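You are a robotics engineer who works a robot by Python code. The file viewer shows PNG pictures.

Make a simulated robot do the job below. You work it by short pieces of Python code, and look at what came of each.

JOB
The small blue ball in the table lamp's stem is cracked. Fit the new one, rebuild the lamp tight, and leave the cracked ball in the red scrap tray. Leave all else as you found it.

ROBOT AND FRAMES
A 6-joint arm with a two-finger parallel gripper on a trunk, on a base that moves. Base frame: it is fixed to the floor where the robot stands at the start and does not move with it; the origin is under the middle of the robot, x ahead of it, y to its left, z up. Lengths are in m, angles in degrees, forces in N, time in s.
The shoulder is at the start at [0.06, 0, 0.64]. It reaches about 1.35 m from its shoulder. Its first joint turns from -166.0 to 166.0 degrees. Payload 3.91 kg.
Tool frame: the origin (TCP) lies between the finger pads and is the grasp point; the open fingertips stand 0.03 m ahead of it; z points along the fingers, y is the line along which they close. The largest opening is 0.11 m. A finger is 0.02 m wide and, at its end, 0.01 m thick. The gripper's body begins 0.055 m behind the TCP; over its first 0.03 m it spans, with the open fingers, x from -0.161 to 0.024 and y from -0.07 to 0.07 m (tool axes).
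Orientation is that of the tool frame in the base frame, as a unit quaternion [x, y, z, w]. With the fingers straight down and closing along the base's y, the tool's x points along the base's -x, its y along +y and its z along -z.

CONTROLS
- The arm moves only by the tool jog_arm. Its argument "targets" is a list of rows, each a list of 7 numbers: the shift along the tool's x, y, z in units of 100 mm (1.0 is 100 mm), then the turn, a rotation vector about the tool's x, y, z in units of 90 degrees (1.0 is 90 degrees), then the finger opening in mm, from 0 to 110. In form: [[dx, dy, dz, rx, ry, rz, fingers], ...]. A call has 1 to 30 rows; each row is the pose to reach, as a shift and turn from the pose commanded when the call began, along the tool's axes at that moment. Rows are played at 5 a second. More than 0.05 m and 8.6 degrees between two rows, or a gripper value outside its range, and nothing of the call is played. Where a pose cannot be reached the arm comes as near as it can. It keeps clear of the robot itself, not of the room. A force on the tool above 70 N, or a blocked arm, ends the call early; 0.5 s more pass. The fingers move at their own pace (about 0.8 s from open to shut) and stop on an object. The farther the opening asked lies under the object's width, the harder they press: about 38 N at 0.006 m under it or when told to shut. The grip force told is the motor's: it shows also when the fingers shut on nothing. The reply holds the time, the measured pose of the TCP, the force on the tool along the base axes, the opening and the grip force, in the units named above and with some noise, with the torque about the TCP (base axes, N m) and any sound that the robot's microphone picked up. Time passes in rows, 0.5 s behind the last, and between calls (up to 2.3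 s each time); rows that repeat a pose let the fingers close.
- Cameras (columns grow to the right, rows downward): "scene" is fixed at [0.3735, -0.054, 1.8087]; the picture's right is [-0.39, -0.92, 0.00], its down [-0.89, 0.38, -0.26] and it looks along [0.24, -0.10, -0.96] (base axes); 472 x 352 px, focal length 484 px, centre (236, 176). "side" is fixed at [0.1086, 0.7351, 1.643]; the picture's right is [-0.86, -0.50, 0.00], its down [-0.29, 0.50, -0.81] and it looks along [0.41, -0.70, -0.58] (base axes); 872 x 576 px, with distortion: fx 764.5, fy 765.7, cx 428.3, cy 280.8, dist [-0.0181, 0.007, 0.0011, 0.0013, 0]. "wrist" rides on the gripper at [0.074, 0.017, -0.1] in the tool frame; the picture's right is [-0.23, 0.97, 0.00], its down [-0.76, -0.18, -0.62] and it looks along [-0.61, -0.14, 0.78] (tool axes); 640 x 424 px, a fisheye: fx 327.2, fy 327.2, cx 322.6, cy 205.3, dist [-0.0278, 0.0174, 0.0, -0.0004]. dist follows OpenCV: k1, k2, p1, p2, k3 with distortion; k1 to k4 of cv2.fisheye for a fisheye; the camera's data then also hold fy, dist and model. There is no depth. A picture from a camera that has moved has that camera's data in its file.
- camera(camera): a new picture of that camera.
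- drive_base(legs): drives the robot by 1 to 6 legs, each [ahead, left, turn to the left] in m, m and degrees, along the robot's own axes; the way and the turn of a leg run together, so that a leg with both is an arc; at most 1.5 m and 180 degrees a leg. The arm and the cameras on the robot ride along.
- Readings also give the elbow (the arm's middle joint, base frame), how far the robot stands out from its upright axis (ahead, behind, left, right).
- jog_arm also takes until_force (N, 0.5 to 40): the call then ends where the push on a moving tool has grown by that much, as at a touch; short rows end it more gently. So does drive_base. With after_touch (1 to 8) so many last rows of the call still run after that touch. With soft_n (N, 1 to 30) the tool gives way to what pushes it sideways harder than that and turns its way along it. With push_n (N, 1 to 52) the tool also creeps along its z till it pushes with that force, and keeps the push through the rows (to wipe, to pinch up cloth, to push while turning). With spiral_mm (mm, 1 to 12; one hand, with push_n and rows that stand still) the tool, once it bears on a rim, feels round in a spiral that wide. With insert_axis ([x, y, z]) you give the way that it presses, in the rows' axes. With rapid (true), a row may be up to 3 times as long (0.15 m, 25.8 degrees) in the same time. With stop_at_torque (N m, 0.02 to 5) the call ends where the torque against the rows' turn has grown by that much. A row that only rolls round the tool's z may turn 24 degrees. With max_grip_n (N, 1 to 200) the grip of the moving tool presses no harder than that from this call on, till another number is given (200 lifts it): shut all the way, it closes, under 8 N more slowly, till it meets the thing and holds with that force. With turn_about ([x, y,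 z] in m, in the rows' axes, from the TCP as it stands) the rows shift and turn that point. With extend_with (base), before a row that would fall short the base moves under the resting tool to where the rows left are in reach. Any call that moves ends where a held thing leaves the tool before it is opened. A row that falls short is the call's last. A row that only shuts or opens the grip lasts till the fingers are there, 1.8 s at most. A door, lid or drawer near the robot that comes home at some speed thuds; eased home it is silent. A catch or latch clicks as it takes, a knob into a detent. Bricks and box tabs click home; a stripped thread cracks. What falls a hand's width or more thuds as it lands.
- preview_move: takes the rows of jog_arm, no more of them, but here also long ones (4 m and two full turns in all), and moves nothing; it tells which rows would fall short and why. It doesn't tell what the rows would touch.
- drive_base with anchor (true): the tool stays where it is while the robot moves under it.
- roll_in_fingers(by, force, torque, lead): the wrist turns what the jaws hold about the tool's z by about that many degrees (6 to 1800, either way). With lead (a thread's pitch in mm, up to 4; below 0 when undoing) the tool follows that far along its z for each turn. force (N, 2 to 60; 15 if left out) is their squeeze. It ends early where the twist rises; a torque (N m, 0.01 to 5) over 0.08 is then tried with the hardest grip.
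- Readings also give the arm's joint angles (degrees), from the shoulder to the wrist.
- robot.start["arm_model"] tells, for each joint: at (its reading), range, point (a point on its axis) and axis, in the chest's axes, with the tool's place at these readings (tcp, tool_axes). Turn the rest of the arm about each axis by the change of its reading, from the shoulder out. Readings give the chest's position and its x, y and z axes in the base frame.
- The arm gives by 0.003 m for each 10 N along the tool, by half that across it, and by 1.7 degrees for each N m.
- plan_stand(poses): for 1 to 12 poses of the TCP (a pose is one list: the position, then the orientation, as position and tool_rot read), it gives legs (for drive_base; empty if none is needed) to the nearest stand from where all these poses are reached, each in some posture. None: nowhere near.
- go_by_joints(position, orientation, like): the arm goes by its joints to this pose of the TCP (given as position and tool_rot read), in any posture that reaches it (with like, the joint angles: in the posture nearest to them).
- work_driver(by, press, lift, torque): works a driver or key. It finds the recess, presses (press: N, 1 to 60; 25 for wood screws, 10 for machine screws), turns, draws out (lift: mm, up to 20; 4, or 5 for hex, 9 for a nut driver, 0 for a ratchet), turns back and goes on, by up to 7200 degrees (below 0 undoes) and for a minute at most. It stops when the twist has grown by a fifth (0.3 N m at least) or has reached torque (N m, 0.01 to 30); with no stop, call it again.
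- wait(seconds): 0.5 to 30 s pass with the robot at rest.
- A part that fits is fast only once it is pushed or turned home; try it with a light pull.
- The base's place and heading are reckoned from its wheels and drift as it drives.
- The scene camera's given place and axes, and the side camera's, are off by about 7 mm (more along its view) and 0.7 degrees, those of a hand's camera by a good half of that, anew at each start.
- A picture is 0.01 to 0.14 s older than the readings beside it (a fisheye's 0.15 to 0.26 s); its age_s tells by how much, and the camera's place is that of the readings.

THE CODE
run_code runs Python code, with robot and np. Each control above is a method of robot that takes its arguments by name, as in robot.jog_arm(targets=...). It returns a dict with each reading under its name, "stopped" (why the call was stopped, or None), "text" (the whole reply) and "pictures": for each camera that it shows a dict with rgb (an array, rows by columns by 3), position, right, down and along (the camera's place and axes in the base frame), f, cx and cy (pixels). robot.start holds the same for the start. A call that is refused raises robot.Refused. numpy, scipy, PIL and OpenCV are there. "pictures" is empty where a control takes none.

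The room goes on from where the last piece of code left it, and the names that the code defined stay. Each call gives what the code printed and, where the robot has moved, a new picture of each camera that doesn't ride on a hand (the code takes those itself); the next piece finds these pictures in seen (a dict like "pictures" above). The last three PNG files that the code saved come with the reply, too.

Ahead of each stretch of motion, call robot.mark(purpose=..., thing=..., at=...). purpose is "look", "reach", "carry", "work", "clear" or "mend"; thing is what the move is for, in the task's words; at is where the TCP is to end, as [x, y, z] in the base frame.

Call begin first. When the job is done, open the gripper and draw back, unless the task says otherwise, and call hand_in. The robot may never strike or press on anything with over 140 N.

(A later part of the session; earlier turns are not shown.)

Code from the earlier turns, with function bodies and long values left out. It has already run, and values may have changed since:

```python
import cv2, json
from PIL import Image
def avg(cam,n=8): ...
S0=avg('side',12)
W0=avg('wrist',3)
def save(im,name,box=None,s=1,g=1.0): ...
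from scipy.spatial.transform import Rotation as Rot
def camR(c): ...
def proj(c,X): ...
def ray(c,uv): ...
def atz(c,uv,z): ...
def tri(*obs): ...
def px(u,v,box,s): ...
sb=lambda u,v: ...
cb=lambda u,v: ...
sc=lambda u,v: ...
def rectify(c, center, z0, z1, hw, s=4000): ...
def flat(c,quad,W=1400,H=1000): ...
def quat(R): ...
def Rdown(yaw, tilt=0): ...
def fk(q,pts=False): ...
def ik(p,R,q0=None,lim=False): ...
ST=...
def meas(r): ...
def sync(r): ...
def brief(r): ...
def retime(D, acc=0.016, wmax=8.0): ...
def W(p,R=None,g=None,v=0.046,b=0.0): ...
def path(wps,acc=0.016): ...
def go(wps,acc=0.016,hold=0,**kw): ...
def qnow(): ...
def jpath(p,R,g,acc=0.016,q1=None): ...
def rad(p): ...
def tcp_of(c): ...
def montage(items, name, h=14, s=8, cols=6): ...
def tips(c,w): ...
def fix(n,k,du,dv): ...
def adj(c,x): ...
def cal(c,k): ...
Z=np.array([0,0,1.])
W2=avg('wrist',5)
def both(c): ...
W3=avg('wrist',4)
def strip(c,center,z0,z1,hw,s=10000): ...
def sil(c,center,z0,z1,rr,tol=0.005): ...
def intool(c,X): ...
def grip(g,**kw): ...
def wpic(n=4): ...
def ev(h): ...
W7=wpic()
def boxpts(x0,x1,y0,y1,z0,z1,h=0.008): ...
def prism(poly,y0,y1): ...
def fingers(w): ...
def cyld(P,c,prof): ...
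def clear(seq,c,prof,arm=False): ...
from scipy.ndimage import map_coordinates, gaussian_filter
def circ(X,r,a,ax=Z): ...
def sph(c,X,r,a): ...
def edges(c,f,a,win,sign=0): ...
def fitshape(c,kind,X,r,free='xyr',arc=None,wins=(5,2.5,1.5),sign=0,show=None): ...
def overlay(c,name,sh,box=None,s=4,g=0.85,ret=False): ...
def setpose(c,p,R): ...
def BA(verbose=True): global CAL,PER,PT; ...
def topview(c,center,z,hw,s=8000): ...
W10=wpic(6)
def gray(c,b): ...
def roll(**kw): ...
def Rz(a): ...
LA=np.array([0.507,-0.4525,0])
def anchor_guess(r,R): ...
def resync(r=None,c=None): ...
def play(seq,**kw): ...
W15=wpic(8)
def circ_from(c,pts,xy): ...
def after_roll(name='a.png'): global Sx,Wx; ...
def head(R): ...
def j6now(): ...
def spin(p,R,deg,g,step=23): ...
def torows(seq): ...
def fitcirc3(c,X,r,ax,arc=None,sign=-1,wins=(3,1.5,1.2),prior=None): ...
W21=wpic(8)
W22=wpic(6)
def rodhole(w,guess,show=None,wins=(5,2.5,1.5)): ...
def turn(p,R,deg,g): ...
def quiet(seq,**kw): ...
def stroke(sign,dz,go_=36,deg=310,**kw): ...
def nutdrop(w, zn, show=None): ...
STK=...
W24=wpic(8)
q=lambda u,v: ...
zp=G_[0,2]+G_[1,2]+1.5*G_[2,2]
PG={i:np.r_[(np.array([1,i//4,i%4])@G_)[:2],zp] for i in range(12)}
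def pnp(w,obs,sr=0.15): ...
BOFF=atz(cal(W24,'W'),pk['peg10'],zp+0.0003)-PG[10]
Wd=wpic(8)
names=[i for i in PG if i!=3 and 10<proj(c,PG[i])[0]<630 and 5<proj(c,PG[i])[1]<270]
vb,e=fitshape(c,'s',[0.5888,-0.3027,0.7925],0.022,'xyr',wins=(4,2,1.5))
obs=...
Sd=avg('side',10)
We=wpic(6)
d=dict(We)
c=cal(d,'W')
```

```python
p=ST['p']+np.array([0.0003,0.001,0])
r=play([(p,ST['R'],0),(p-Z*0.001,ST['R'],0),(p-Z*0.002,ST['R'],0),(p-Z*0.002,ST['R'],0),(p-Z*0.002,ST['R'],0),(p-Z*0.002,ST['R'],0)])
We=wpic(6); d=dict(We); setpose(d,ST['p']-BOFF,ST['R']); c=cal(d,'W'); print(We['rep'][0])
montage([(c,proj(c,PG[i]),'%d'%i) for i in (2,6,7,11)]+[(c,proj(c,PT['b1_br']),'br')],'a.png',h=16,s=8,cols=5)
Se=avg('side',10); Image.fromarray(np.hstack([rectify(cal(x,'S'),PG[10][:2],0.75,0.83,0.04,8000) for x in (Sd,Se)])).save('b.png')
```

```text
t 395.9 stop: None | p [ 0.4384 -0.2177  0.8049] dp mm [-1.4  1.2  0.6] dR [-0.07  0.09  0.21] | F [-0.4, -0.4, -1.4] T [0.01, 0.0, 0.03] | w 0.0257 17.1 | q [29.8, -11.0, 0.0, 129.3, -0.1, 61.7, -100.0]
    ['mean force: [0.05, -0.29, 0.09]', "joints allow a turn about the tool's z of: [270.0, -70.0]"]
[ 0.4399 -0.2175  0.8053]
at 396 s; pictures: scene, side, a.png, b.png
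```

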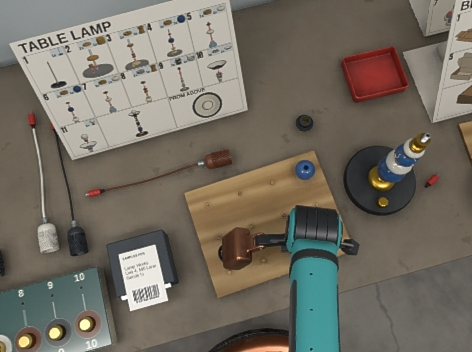

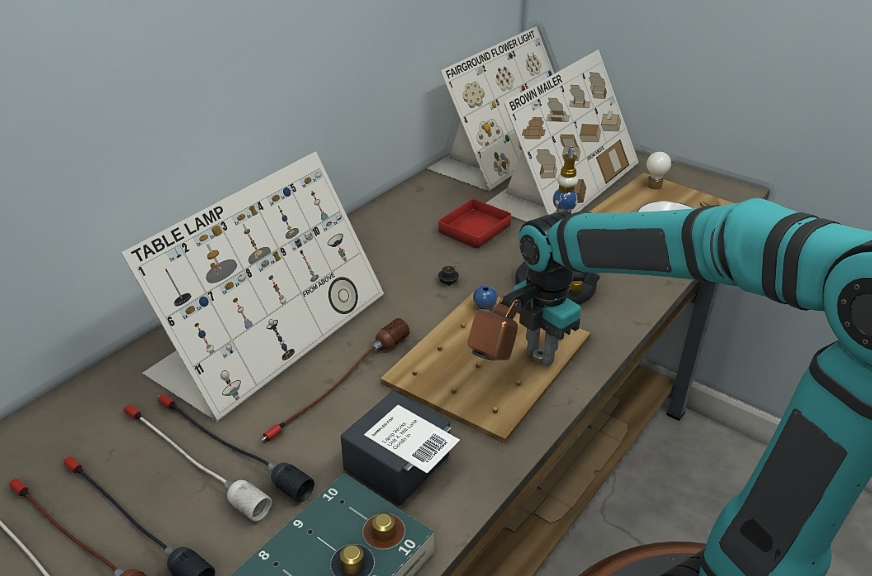

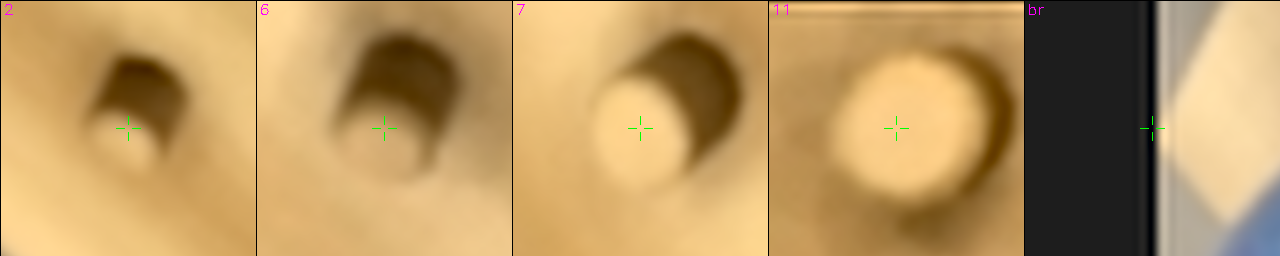

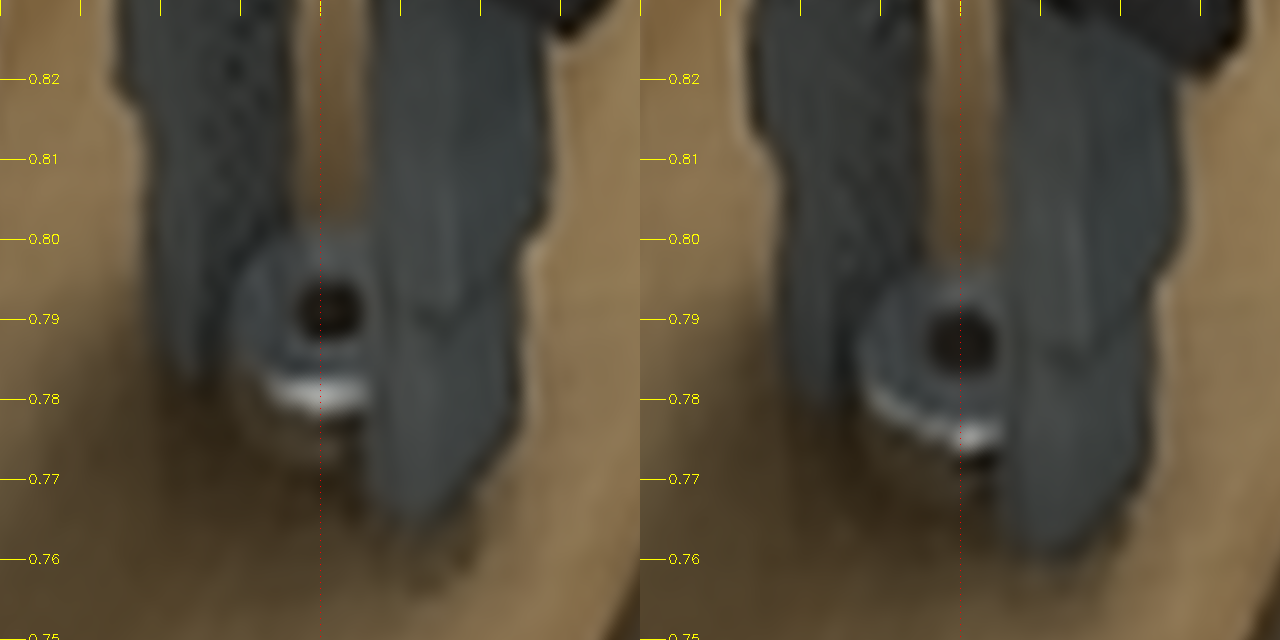

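```python
r=go([W(ST['p']-Z*0.003,v=0.0015)],hold=2)
def tipuv(w,width):
    p,R=tcp_of(w); f=CAL['f']
    return proj(cal(w,'W'),[p+R@np.array([xx*(0.01+f[0]),y*(width/2+f[1]),0.03+f[2]]) for y in(-1,1) for xx in (1,-1)])
TS=[('W0',W0,.1101),('W10',W10,.076),('W15',W15,.0563),('W21',W21,.0436),('W22',W22,.0376),('W2',W2,.0598),('W3',W3,.05),('W7',W7,.076)]
items=[(w,uv,n+' %d'%i) for n,w,wd in TS[:4] for i,uv in enumerate(tipuv(w,wd))]
montage(items,'a.png',h=10,s=12,cols=4)
items=[(w,uv,n+' %d'%i) for n,w,wd in TS[4:] for i,uv in enumerate(tipuv(w,wd))]
montage(items,'b.png',h=10,s=12,cols=4)
```

```text
t 397.0 stop: None | p [ 0.4389 -0.218   0.8037] dp mm [-0.9  0.9  2.4] dR [-0.07  0.09  0.21] | F [0.3, 0.1, -0.9] T [0.02, 0.0, 0.01] | w 0.0257 17.3 | q [29.9, -10.9, 0.0, 129.6, -0.1, 61.3, -100.1]
    ['mean force: [0.16, 0.59, 0.1]', "joints allow a turn about the tool's z of: [270.0, -70.0]"]
at 397 s; pictures: scene, side, a.png, b.png
```

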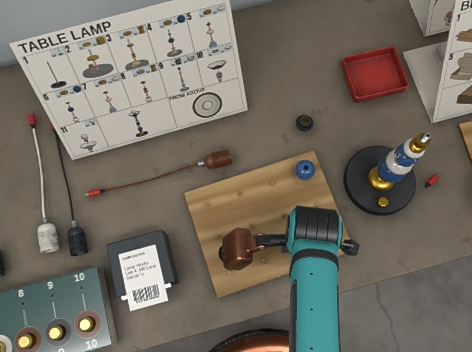

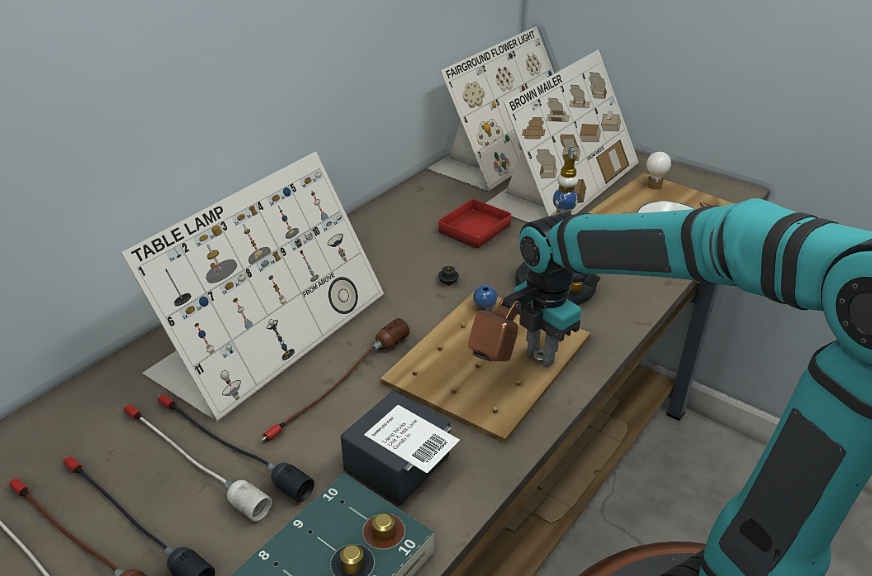

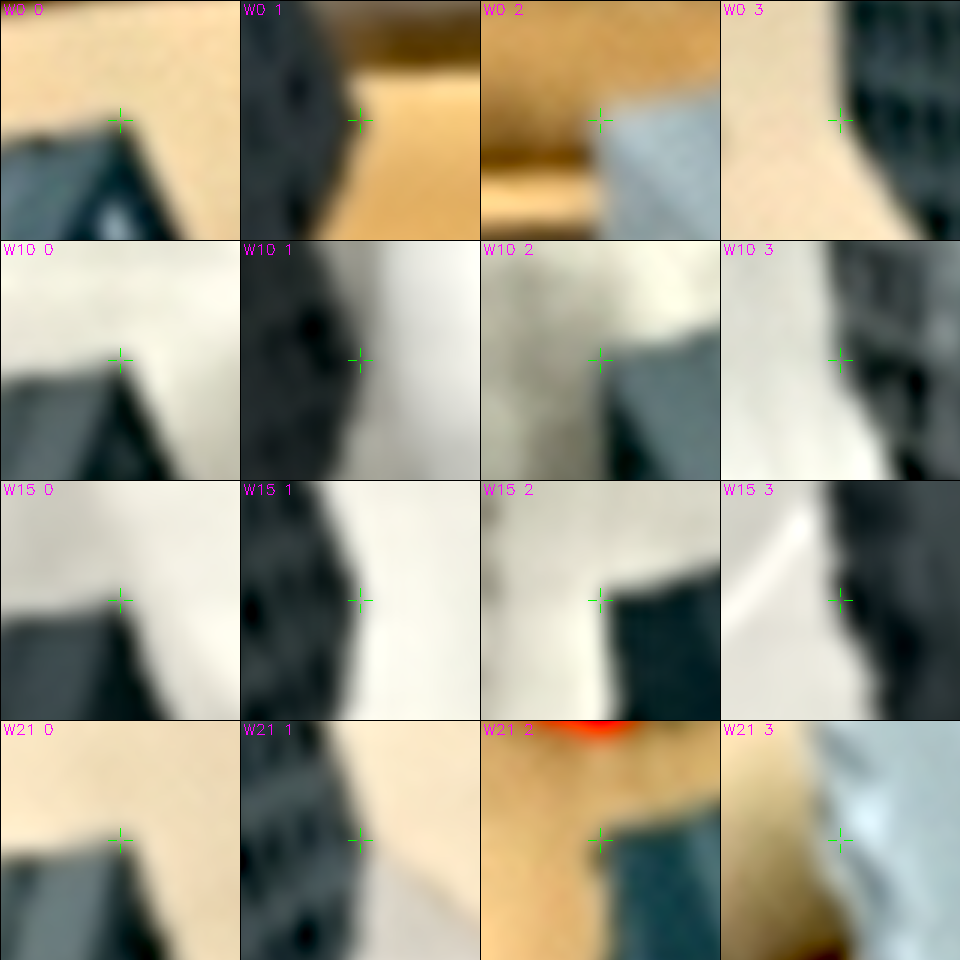

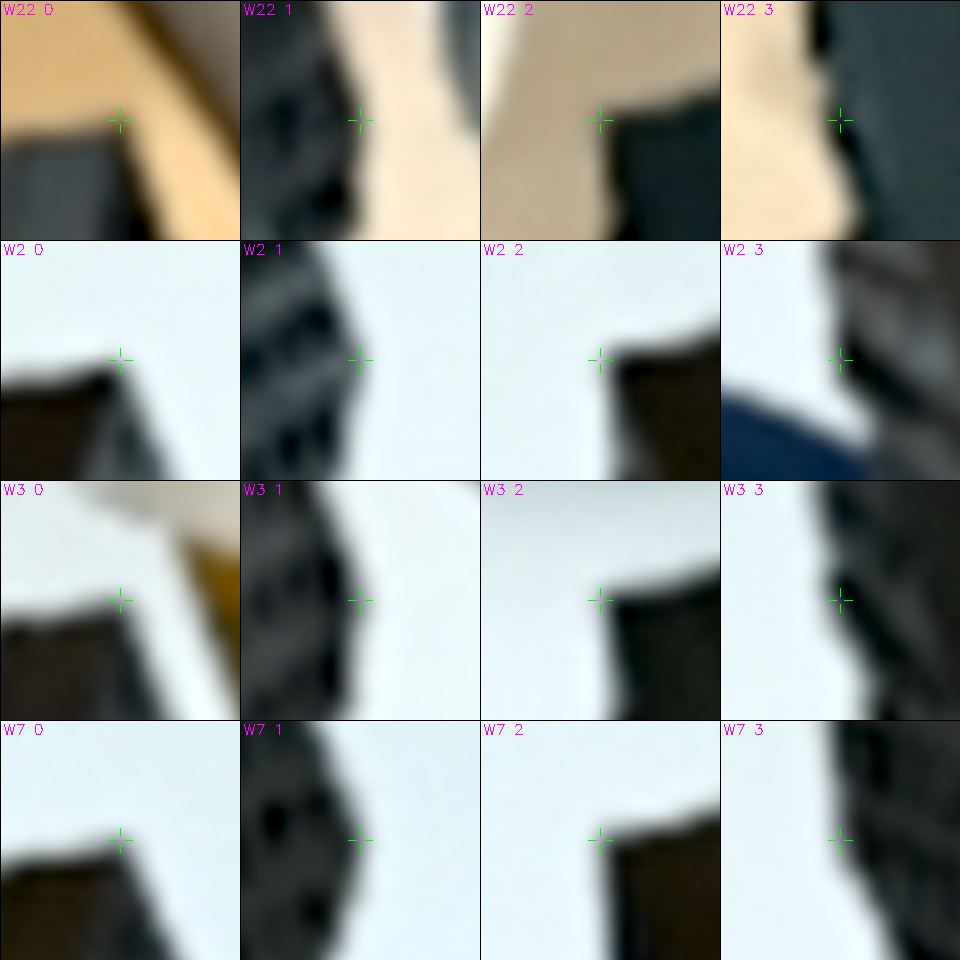

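```python
PARK={'nut':dict(p=ST['p'].copy(),R=ST['R'].copy(),peg=10)}
robot.mark(purpose='clear',thing='knurled nut',at=(ST['p']+Z*0.05).tolist())
r=grip(42)
Wf=wpic(4); vn,e=fitshape(cal(Wf,'W'),'c',ST['p']-Z*0.0205,0.0125,'xyr',wins=(4,2,1.5)); print(vn,e,intool(Wf,vn[:3]))
LR=np.array([0.5071,-0.4540,0])
def tolamp(zt,R,ztop=1.115,g=None,hold=3,prof=STK):
    p=ST['p']; mid=np.r_[p[:2]*0.6+LR[:2]*0.4,ztop-0.01]; Rm=Rot.from_matrix([ST['R'],R,R]).mean().as_matrix()
    wp=[W(p+Z*0.08,b=0.04),W(mid,Rm,g=g,b=0.08),W(LR+Z*(ztop+0.01),R,b=0.02),W(LR+Z*zt,v=0.025)]
    s=path(wp); cl=clear([(a,b,gg if gg>0 else 26) for a,b,gg in s],LA,prof,True); print(len(s),cl.min(1),cl[1])
    pv=robot.preview_move(targets=torows(s))['text']; assert 'every row' in pv,pv
    return s+[s[-1]]*hold
s=tolamp(1.0455,Rdown(35))
robot.mark(purpose='reach',thing='brass neck of the stem',at=(LR+Z*1.044).tolist())
r=play(s)
def darkspot(w,X,rad=0.005,show=None):
    c=cal(w,'W'); u=proj(c,X); rp=np.linalg.norm(proj(c,X+camR(c)[:,0]*0.0031)-u)
    g=gaussian_filter(np.asarray(w['rgb'],float).mean(2),0.6)
    yy,xx=np.mgrid[0:g.shape[0],0:g.shape[1]]; gs=gaussian_filter(g,rp*0.5); m=np.hypot(xx-u[0],yy-u[1])<rp*rad/0.0031
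    i=np.argmin(np.where(m,gs,1e9)); u=np.array([xx.flat[i],yy.flat[i]],float)
    for k in range(4):
        m=np.hypot(xx-u[0],(yy-u[1])*1.15)<rp*1.25; lo=np.percentile(g[m],10); hi=np.percentile(g[m],85); wt=np.clip((lo+0.5*(hi-lo)-g)/(0.25*(hi-lo))+0.5,0,1)*m
        u=np.array([(wt*xx).sum(),(wt*yy).sum()])/wt.sum()
    if show is not None: show.append((proj(c,circ(atz(c,u,X[2]),0.0031,np.linspace(0,6.28,24))),None))
    return c,u
Wg=wpic(6); Sg=avg('side',8); sh=[]; c,u=darkspot(Wg,LR+Z*1.0555,show=sh); print(atz(c,u,1.0555),Wg['rep'][0]-ST['p'])
for n,w in (('W21',W21),('W22',W22)): print(n,atz(*darkspot(w,LR+Z*1.0555),1.0555))
vb,e=fitshape(c,'c',np.r_[atz(c,u,1.0555)[:2],1.038],0.011,'xyr',wins=(4,2,1.5),show=sh); print(vb,e)
overlay(c,'a.png',sh,box=(230,60,420,260),s=5)
def sidetips(S,name,z0,z1,w):
    cS=cal(S,'S'); im=rectify(cS,LA[:2],z0,z1,0.05,8000); d=LA-cS['position']; d[2]=0; d/=np.linalg.norm(d); rr=np.array([d[1],-d[0],0])
    for x in(-.0096,.0096):
        for y in(-1,1):
            for t in(0.001,0.009):
                X=ST['p']+ST['R']@np.array([x,y*(w/2+t),0.03]); k=((LA-cS['position'])@d)/((X-cS['position'])@d); Y=cS['position']+k*(X-cS['position'])
                cv2.circle(im,(int(((Y-LA)@rr+0.05)*8000),int((z1-Y[2])*8000)),2,(0,255,0),-1)
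    Image.fromarray(im).save(name)
sidetips(Sg,'b.png',0.97,1.08,0.042)
```

```text
t 397.6 stop: None | p [ 0.4387 -0.2181  0.8036] dp mm [-1.1  0.8  2.3] dR [-0.04  0.25 -0.2 ] | F [0.1, 0.1, 0.0] T [-0.01, -0.02, -0.02] | w 0.0425 0.1 | q [29.9, -10.9, 0.0, 129.6, -0.1, 61.4, -99.6]
    ['mean force: [0.17, 0.31, -0.12]', "joints allow a turn about the tool's z of: [270.0, -70.0]"]
[ 0.4399 -0.2185  0.7808  0.0125] 0.22 [-0.0004  0.      0.0205]
17 [ 44   6  92 136] [134 139 145 152 160 149 134 120  99  72  41  34  35  20   9   6   6]
t 401.7 stop: None | p [ 0.507  -0.4519  1.0468] dp mm [-0.1  2.1  1.3] dR [ 0.03 -0.11  0.02] | F [0.5, 0.0, -0.1] T [0.01, -0.01, 0.01] | w 0.0425 0.0 | q [45.4, 3.6, 0.0, 88.5, 0.2, 87.6, -80.5]
    ['mean force: [0.2, 0.11, -0.19]', "joints allow a turn about the tool's z of: [250.0, -90.0]"]
[ 0.5064 -0.4547  1.0555] [0.0005 0.0028 0.001 ]
W21 [ 0.5074 -0.4541  1.0555]
W22 [ 0.5064 -0.454   1.0555]
[ 0.5063 -0.4545  1.038   0.0119] 0.27
at 402 s; pictures: scene, side, a.png, b.png
```

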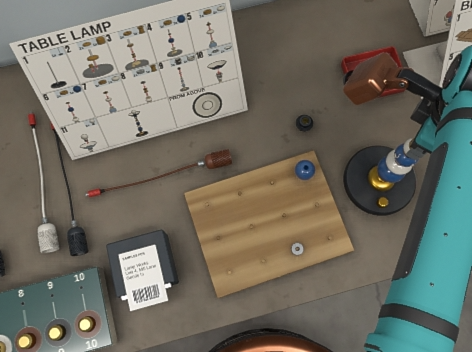

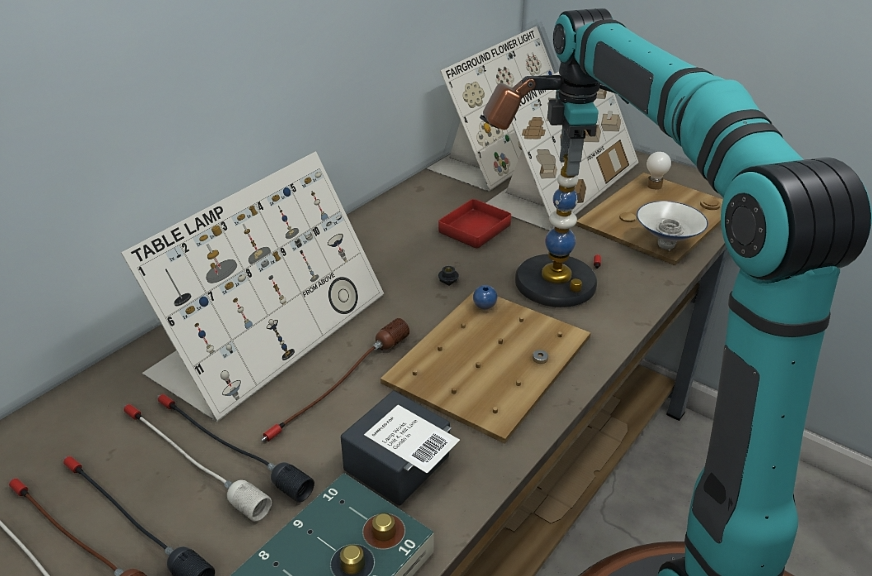

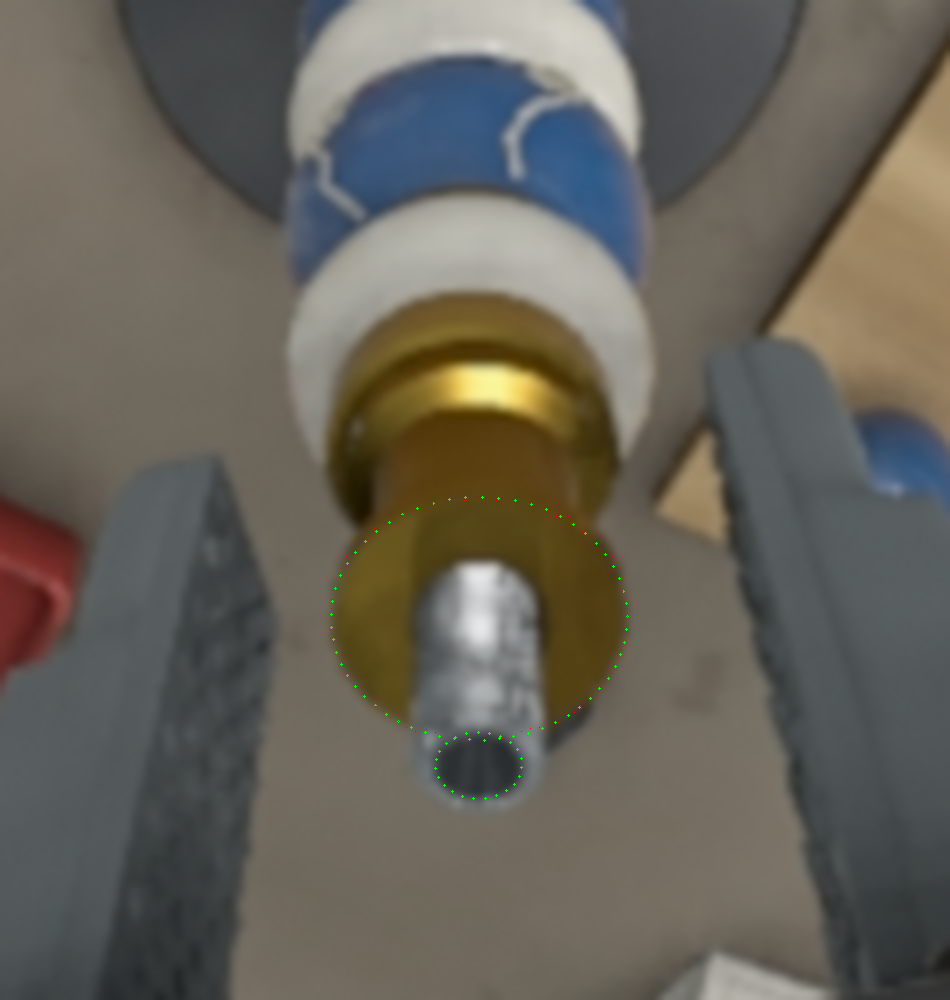

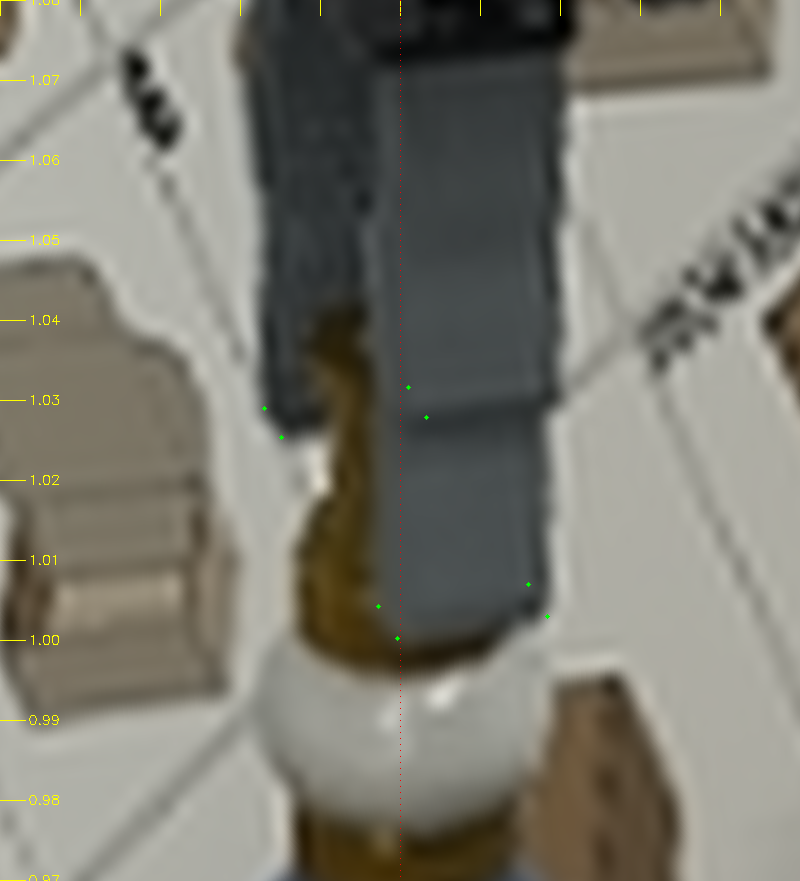

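```python
LR=np.array([0.5069,-0.4543,0]); ZR=1.0547
def closeat(p,g0,**kw):
    s=[] if np.linalg.norm(p-ST['p'])<0.0003 else [(p.copy(),ST['R'],g0)]
    return play(s+[(p.copy(),ST['R'],0)],**kw)
r=closeat(LR+Z*1.043,42,max_grip_n=20)
def topeg(zlift,peg,R,zh,prof,w,hold=3):
    g=PG[peg]+BOFF; p=ST['p']; R0_=ST['R']; Rm=Rot.from_matrix([R0_,R]).mean().as_matrix()
    wp=[W([*p[:2],zlift+0.018],v=0.025,b=0.016),W(np.r_[p[:2]*0.2+g[:2]*0.8,zlift-0.02],Rm,b=0.06),W([g[0],g[1],zh+0.05],R,b=0.035),W([g[0],g[1],zh])]
    s=path(wp); cl=clear([(a,b,w) for a,b,gg in s],LA,prof,True); print(len(s),cl.min(1),cl[1],np.round([[np.linalg.norm(a[:2]-p[:2])*1000,(a[2]-p[2])*1000] for a,_,_ in s[:9]],1).T)
    pv=robot.preview_move(targets=torows(s))['text']; assert 'every row' in pv,pv
    return s+[s[-1]]*hold
def stack(ztop): return [(a,min(b,ztop),c_) for a,b,c_ in STK[:-1] if a<ztop]+[(ztop,1.057,0.005)]
if 0.021<r['gripper_width']<0.0248:
    s=topeg(1.043+0.05,11,Rdown(20),0.848,stack(1.012),23)
    robot.mark(purpose='carry',thing='brass neck of the stem',at=[*PG[11][:2].tolist(),0.803])
    r=play(s); Wh=wpic(8); print(Wh['rep'][0]-ST['p'])
    d=dict(Wh); setpose(d,ST['p']-BOFF,ST['R']); c=cal(d,'W')
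    overlay(c,'a.png',[(proj(c,circ(x,0.0037,np.linspace(0,6.28,12))),None) for x in PG.values()],box=(0,0,640,300),s=2.5)
```

```text
t 403.1 stop: None | p [ 0.5063 -0.452   1.0434] dp mm [-0.6  2.3  0.4] dR [-0.14  0.07  0.17] | F [-1.5, -0.6, 1.3] T [0.03, -0.05, 0.0] | w 0.023 17.4 | q [45.4, 3.6, 0.0, 88.8, -0.2, 87.4, -80.4]
    ["joints allow a turn about the tool's z of: [250.0, -90.0]"]
15 [ 49   5 131 106] [  5   5  11  20  16  45  75  96 102 107 109 113  96  83  79] [[  0.    0.    0.   12.4  36.4  74.7 110.4 137.4 151.6]
 [  7.8  29.8  53.6  64.5  58.2  47.8  34.    8.5 -25.9]]
t 406.7 stop: None | p [ 0.4334 -0.2942  0.8496] dp mm [-0.7  0.3  1.6] dR [-0.11 -0.02 -0.08] | F [-0.6, 0.3, -0.1] T [-0.01, 0.0, 0.01] | w 0.0229 18.1 | q [38.2, -9.0, 0.0, 122.7, -0.1, 66.0, -58.2]
    ['mean force: [0.42, 0.21, -0.68]', "joints allow a turn about the tool's z of: [230.0, -110.0]"]
[0.0001 0.0003 0.0013]
at 407 s; pictures: scene, side, a.png
```

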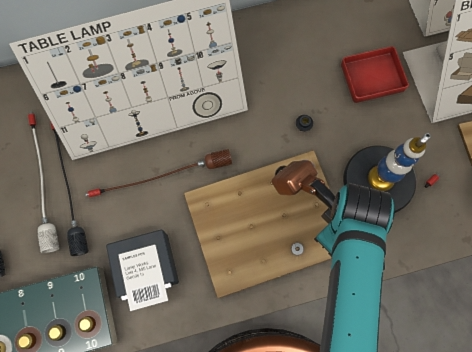

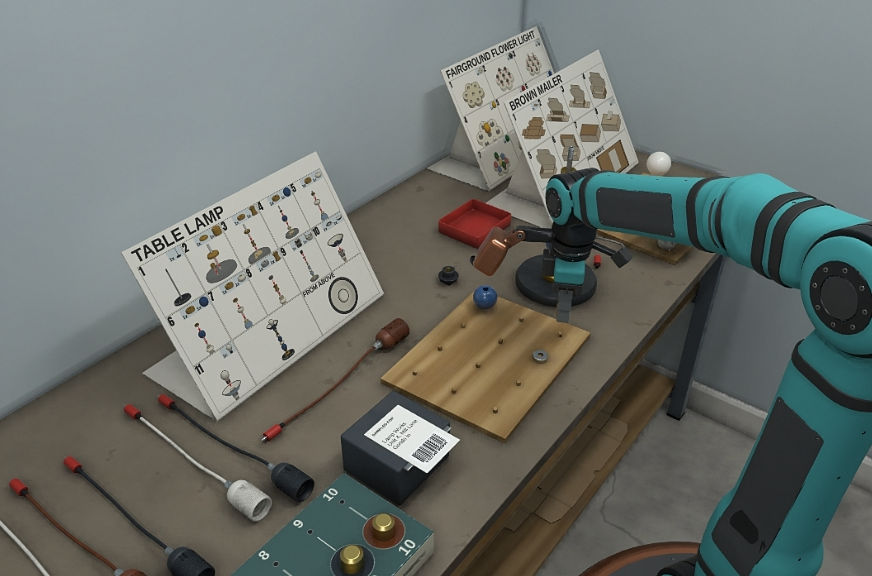

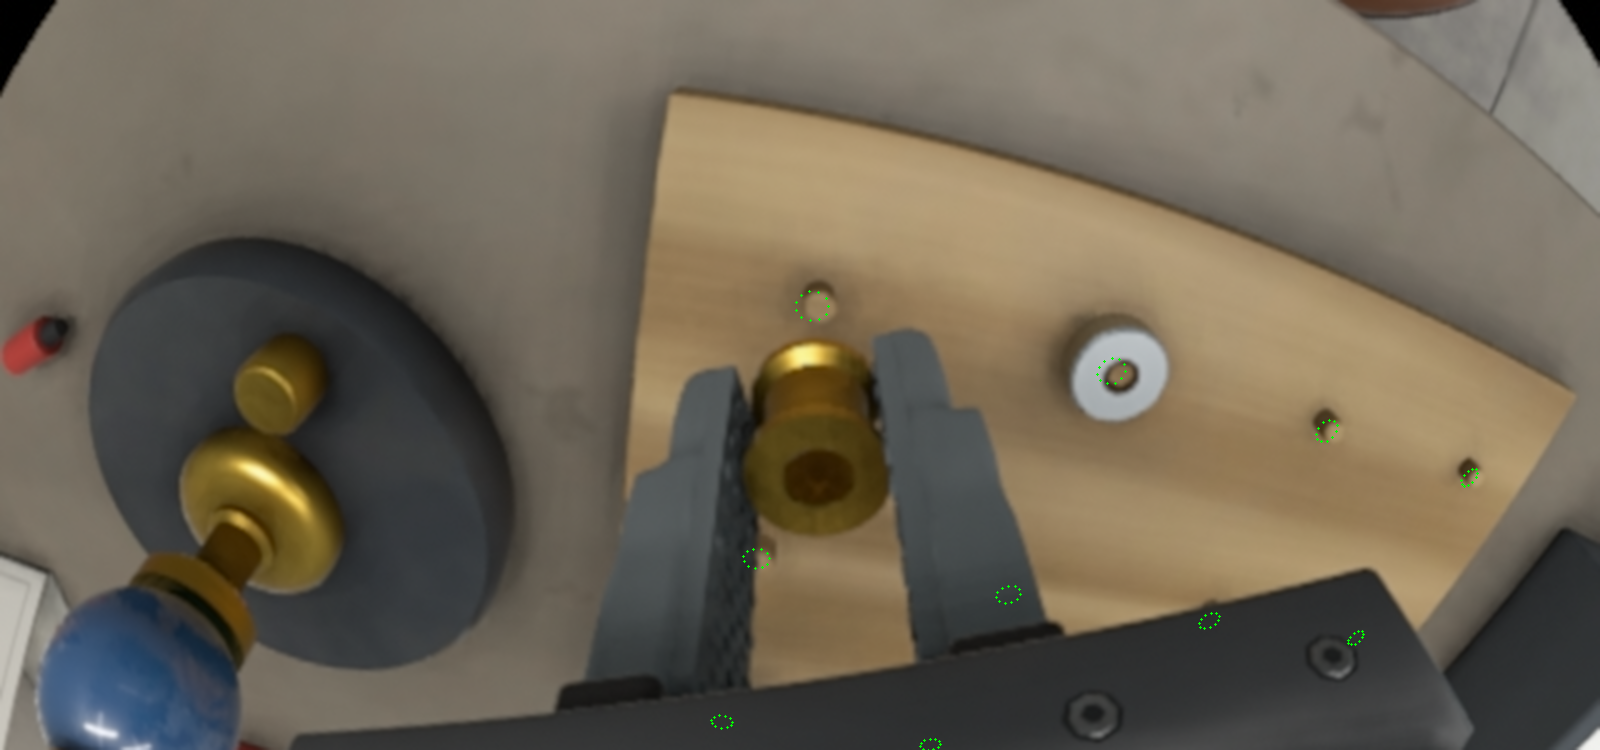

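```python
def pegfit(c,X,rng=7,hp=0.0068,rp=0.0038):
    a=np.linspace(0,6.283,40); top=proj(c,circ(X,rp,a)); bot=proj(c,circ(X-Z*hp,rp,a)); u0=proj(c,X)
    allp=np.vstack([top,bot]); lo=np.floor(allp.min(0))-5; hi=np.ceil(allp.max(0))+5; n=(hi-lo+1).astype(int); S_=8
    def mask(P):
        m=np.zeros((n[1]*S_,n[0]*S_),np.uint8); cv2.fillConvexPoly(m,cv2.convexHull(np.round(((P-lo+0.5)*S_-0.5)*16).astype(np.int32)),255,shift=4)
        return gaussian_filter(cv2.resize(m.astype(np.float32)/255,tuple(n.tolist()),interpolation=cv2.INTER_AREA),0.7)
    mt=mask(top); ms=mask(allp)-mt; yy,xx=np.mgrid[0:n[1],0:n[0]]; halo=gaussian_filter(mask(bot),3)*(1-mt-ms)
    A0=np.c_[np.ones(mt.size),xx.ravel(),yy.ravel()]; A=np.c_[A0,mt.ravel(),ms.ravel(),halo.ravel()]; Pi=np.linalg.pinv(A); P0=np.linalg.pinv(A0)
    g=np.asarray(c['rgb'],float).mean(2)
    def cost(d):
        v=map_coordinates(g,[yy+lo[1]+d[1],xx+lo[0]+d[0]],order=1,mode='nearest').ravel(); k=Pi@v
        return ((v-A@k)**2).sum()/(((v-A0@(P0@v))**2).sum()+1e-6)+(k[4]>0)
    best=min(((cost((i,j)),i,j) for i in range(-rng,rng+1) for j in range(-rng,rng+1)))
    best=min(((cost((best[1]+i,best[2]+j)),best[1]+i,best[2]+j) for i in np.arange(-1,1.01,.125) for j in np.arange(-1,1.01,.125)))
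    return u0+best[1:],round(best[0],2)
def boardfix(w,pegs,extra=(),name='a.png'):
    d=dict(w); p,R=tcp_of(w); setpose(d,p-BOFF,R); c=cal(d,'W'); obs=[]; it=[]
    for i in pegs:
        u,q_=pegfit(c,PG[i]); print(i,np.round(u-proj(c,PG[i]),1),q_); it.append((c,u,str(i)))
        if q_<0.45: obs.append((PG[i],u))
    montage(it,name,h=14,s=8,cols=6)
    p2,R2=pnp(d,obs+list(extra),0.15); return p2,R2,obs
p2,R2,obs=boardfix(Wh,[11,9,8])
d=dict(Wh); setpose(d,p2,R2); c=cal(d,'W'); print(atz(c,obs[0][1],zp),PG[11],p2-ST['p'])
sh=[]; c=cal(Wh,'W')
vb,e=fitshape(c,'c',ST['p']-Z*0.0058,0.0118,'xyr',wins=(4,2,1.5),show=sh); print(vb,e,intool(Wh,vb[:3]))
vh,e=fitshape(c,'c',vb[:3],0.0057,'xyr',sign=1,wins=(3,2,1.5),show=sh); print(vh,e,intool(Wh,vh[:3]))
sh.append((proj(c,circ(vb[:3]-Z*0.0255,0.0118,np.linspace(0,6.28,60))),None))
overlay(c,'b.png',sh,s=8)
print('W24 check'); _=boardfix(W24,[10,6,7,2,1],name='c.png')
```

```text
11 [2.8 0.4] 0.13
9 [3.1 0.6] 0.03
8 [2.6 0.5] 0.04
pnp d [ 0.8 -1.4 -1.9] [ 0.01 -0.   -0.04] res [ 0.  -0.  -0.   0.  -0.   0.1]
[ 0.4339 -0.2907  0.7776] [ 0.4339 -0.2907  0.7776] [ 0.0006  0.0023 -0.0019]
[ 0.4351 -0.294   0.8422  0.012 ] 0.25 [-0.0011  0.0001  0.0058]
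[ 0.4352 -0.2939  0.8422  0.0057] 0.2 [-0.0012  0.0002  0.0058]
W24 check
10 [-0.4  0.8] 0.13
6 [-0.8  0.8] 0.14
7 [-0.8 -0.4] 0.19
2 [ 1.4 -4.9] 0.2
1 [-1.5  1.1] 0.08
pnp d [-1.   0.2 -0. ] [-0.22 -0.39  0.26] res [-0.3 -0.2  0.2 -1.1  1.  -0.2 -1.7  3.7  0.6 -2. ]
at 407 s; pictures: a.png, b.png, c.png
```

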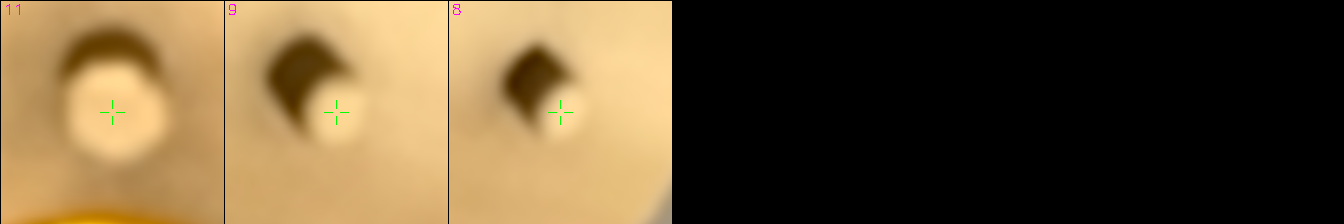

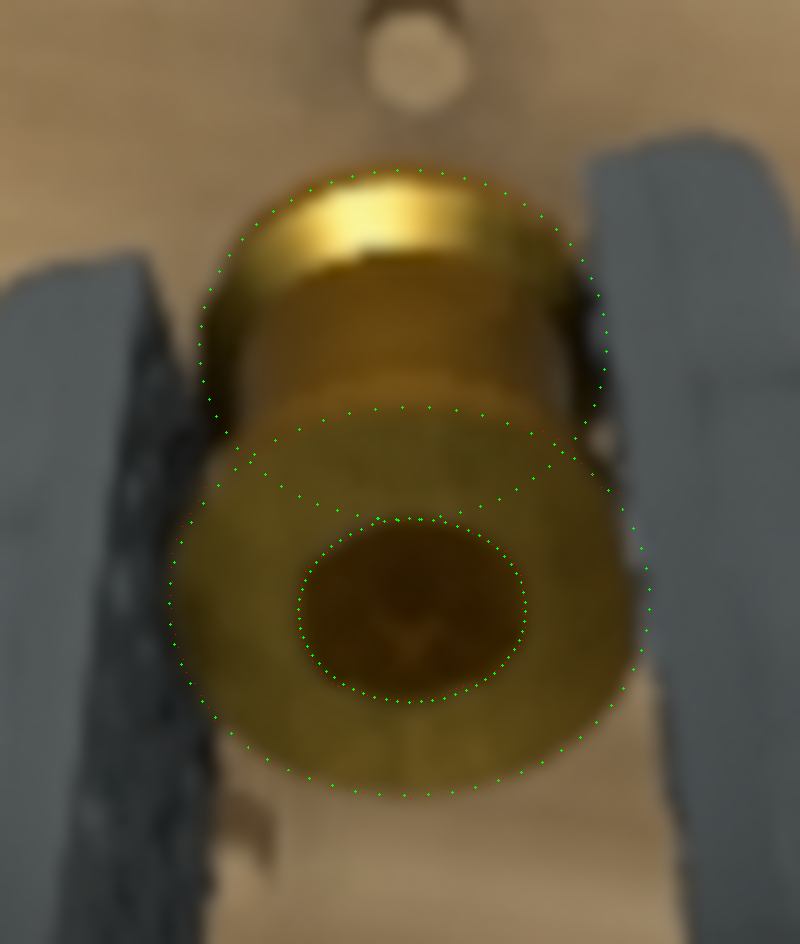

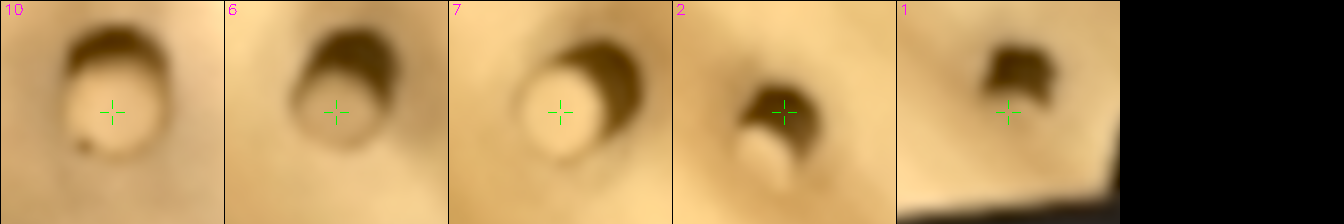

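```python
def setdown(w,uv,xoff,zbot,zboard=0.772,guard=8):
    X=atz(cal(w,'W'),uv,0.7785); pt=X-ST['R']@np.array([xoff,0,0]); pt[2]=zboard+zbot; print('aim',pt)
    go([W(pt+Z*0.028,b=0.008,v=0.02),W(pt+Z*0.011,v=0.015)])
    return go([W(pt,v=0.004)],until_force=guard,hold=1),X
r,X=setdown(Wh,obs[0][1],-0.001,0.0313)
BOFF=np.r_[(X-PG[11])[:2],0]*0.6+BOFF*0.4; print(BOFF)
if not r['stopped']:
    PARK['bobbin']=dict(p=ST['p'].copy(),R=ST['R'].copy(),peg=11)
    robot.mark(purpose='clear',thing='brass neck of the stem',at=(ST['p']+Z*0.05).tolist())
    r=grip(42); Wf=wpic(4); print(intool(Wf,fitshape(cal(Wf,'W'),'c',ST['p']-Z*0.0058,0.0057,'xyr',sign=1,wins=(4,2,1.5))[0][:3]))
    s=tolamp(1.0345,Rdown(-5),prof=stack(1.012))
    robot.mark(purpose='reach',thing='upper brass ring of the stem',at=(LR+Z*1.034).tolist())
    r=play(s)
    Wg=wpic(6); Sg=avg('side',8); sh=[]; c,u=darkspot(Wg,LR+Z*ZR,show=sh); Xr=atz(c,u,ZR); print(Xr,Wg['rep'][0]-ST['p'])
    vb,e=fitshape(c,'c',np.r_[Xr[:2],1.0113],0.013,'xyr',wins=(4,2,1.5),show=sh); print(vb,e)
    overlay(c,'a.png',sh,box=(230,60,420,280),s=5); sidetips(Sg,'b.png',0.96,1.07,0.042)
```

```text
aim [ 0.4328 -0.2933  0.8033]
t 408.0 stop: None | p [ 0.4319 -0.2913  0.8141] dp mm [-0.9  2.  -0.2] dR [-0.11 -0.02 -0.08] | F [0.0, -0.8, -0.5] T [-0.02, -0.02, -0.01] | w 0.0229 17.2 | q [38.1, -8.0, 0.0, 125.6, -0.1, 62.2, -58.1]
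    ["joints allow a turn about the tool's z of: [230.0, -110.0]"]
t 409.2 stop: None | p [ 0.4318 -0.2932  0.8048] dp mm [-1.   0.1  1.5] dR [-0.11 -0.02 -0.08] | F [0.4, 0.1, -1.2] T [-0.01, 0.0, 0.02] | w 0.0229 18.0 | q [38.2, -7.5, 0.0, 126.2, -0.1, 61.1, -58.2]
    ["joints allow a turn about the tool's z of: [230.0, -110.0]"]
[ 0.     -0.0029  0.    ]
t 409.8 stop: None | p [ 0.4316 -0.2935  0.8043] dp mm [-1.2 -0.2  1. ] dR [ 0.    0.   -0.08] | F [-0.1, -0.2, -0.5] T [-0.02, 0.02, -0.02] | w 0.042 0.2 | q [38.3, -7.5, 0.0, 126.2, -0.1, 61.1, -58.3]
    ['mean force: [-0.08, 0.17, -0.2]', "joints allow a turn about the tool's z of: [230.0, -110.0]"]
[0.0001 0.0005 0.0058]
17 [ 32   3  94 100] [58 66 79 97 96 87 78 72 62 43 31 35 27 14 14  6  3]
t 413.9 stop: None | p [ 0.5058 -0.4529  1.0357] dp mm [-1.1  1.4  1.2] dR [0.12 0.22 0.3 ] | F [-0.8, 0.1, -0.1] T [-0.01, 0.02, -0.03] | w 0.042 0.0 | q [45.5, 3.6, 0.0, 89.7, 0.0, 86.7, -40.8]
    ['mean force: [-0.31, 0.32, -0.12]', "joints allow a turn about the tool's z of: [210.0, -130.0]"]
[ 0.5086 -0.4542  1.0547] [-0.0002  0.0023  0.001 ]
[ 0.5081 -0.4544  1.0113  0.0132] 0.3
at 414 s; pictures: scene, side, a.png, b.png
```

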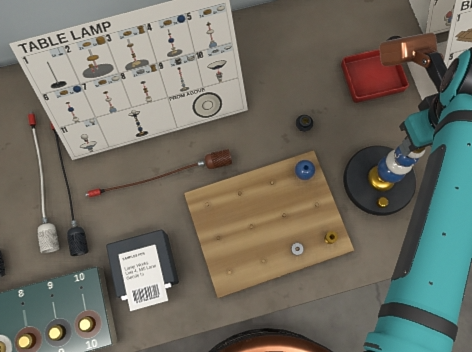

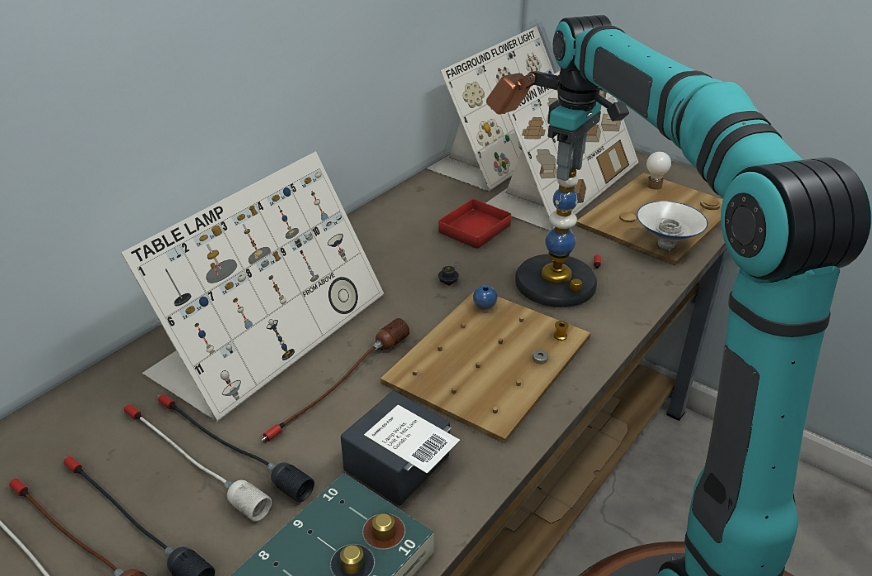

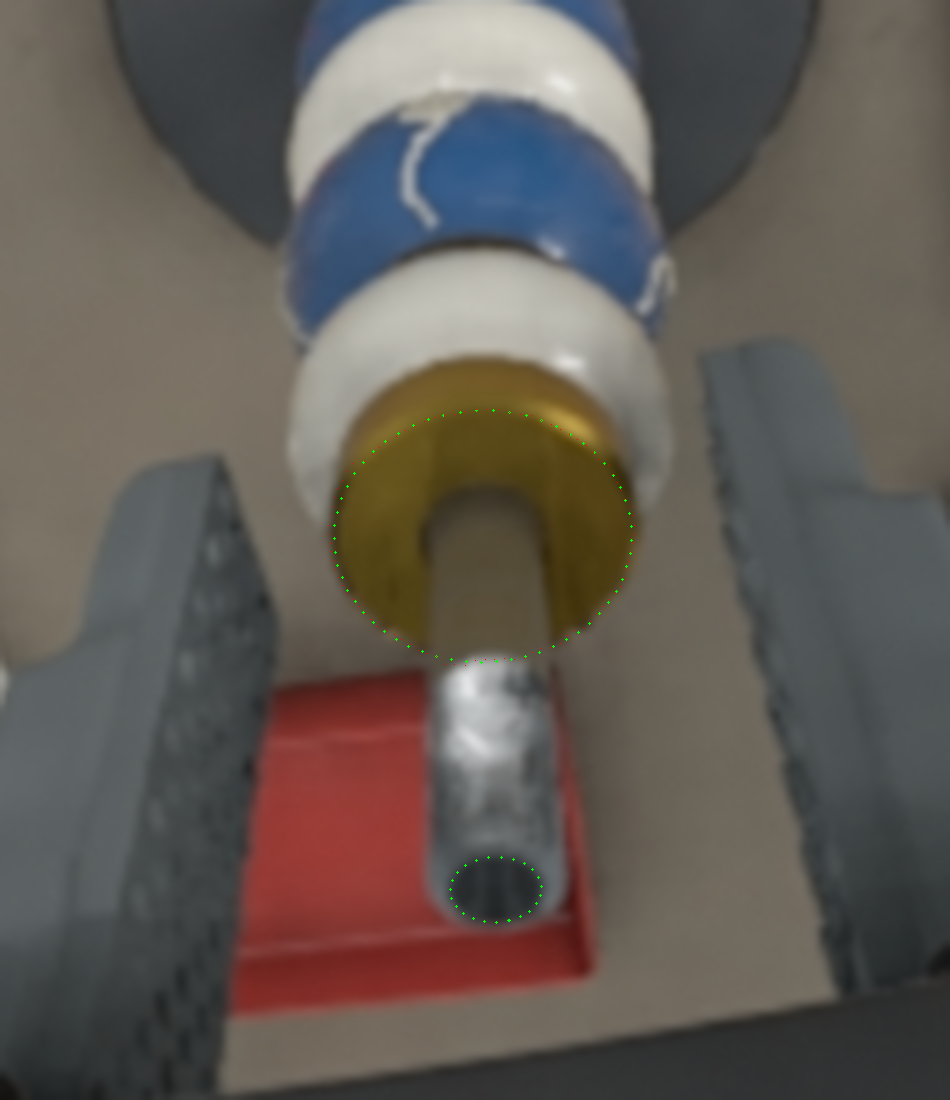

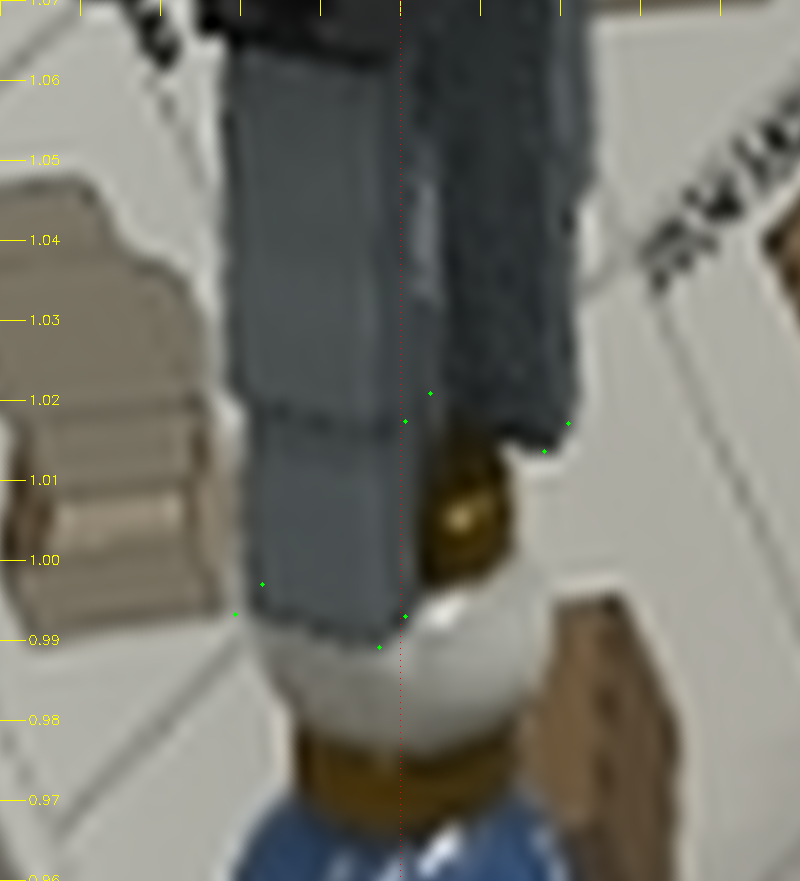

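```python
r=closeat(np.array([0.5082,-0.4543,1.0338]),42)
if 0.0245<r['gripper_width']<0.028:
    s=topeg(1.0338+0.058,6,Rdown(-20),0.848,stack(1.002),26)
    robot.mark(purpose='carry',thing='upper brass ring of the stem',at=[*PG[6][:2].tolist(),0.802])
    r=play(s); Wh=wpic(8); print(Wh['rep'][0]-ST['p'])
    p2,R2,obs=boardfix(Wh,[6,7,5,4])
    sh=[]; c=cal(Wh,'W')
    vb,e=fitshape(c,'c',ST['p']-Z*0.0225,0.0132,'xyr',wins=(4,2,1.5),show=sh); print(vb,e,intool(Wh,vb[:3]))
    vh,e=fitshape(c,'c',vb[:3],0.0055,'xyr',wins=(3,2,1.5),show=sh); print(vh,e,intool(Wh,vh[:3]))
    sh.append((obs[0][1],None)); overlay(c,'b.png',sh,s=7)
```

```text
t 415.3 stop: None | p [ 0.5081 -0.4527  1.0357] dp mm [-0.1  1.6  1.9] dR [ 0.23  0.1  -0.16] | F [-0.1, 0.2, -0.5] T [0.0, -0.03, 0.0] | w 0.0268 18.2 | q [45.5, 3.7, 0.0, 89.6, 0.1, 86.7, -40.4]
    ["joints allow a turn about the tool's z of: [210.0, -130.0]"]
17 [ 39   6 131 131] [  6   6   6  19  18  25  59  95 126 139 147 153 159 150 138 130 128] [[  0.    0.    0.    3.4  21.8  51.2  92.4 132.8 165.2]
 [  7.2  27.8  51.5  70.7  71.5  65.5  56.9  48.4  33.4]]
t 419.4 stop: None | p [ 0.5176 -0.2208  0.8485] dp mm [0.6 3.2 0.5] dR [-0.11  0.02  0.08] | F [-0.8, 0.5, 0.5] T [-0.01, 0.04, 0.0] | w 0.0267 18.8 | q [25.8, -5.9, 0.0, 119.7, -0.1, 65.9, -5.8]
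    ['mean force: [0.48, -0.07, -0.65]', "joints allow a turn about the tool's z of: [170.0, -160.0]"]
[ 0.0004  0.0032 -0.0004]
6 [-1.9  1.9] 0.14
7 [-2.2  2. ] 0.19
5 [-1.1  1.4] 0.19
4 [0.1 1.2] 0.09
pnp d [ 0.2  1.2 -1.6] [-0.    0.    0.05] res [-0.1  0.1  0.1 -0.   0.1  0.1 -0.1 -0.2]
[ 0.5168 -0.2238  0.8255  0.0131] 0.21 [0.0002 0.0001 0.0225]
[ 0.5169 -0.2238  0.8255  0.0058] 0.33 [0.0001 0.0002 0.0225]
at 419 s; pictures: scene, side, a.png, b.png
```

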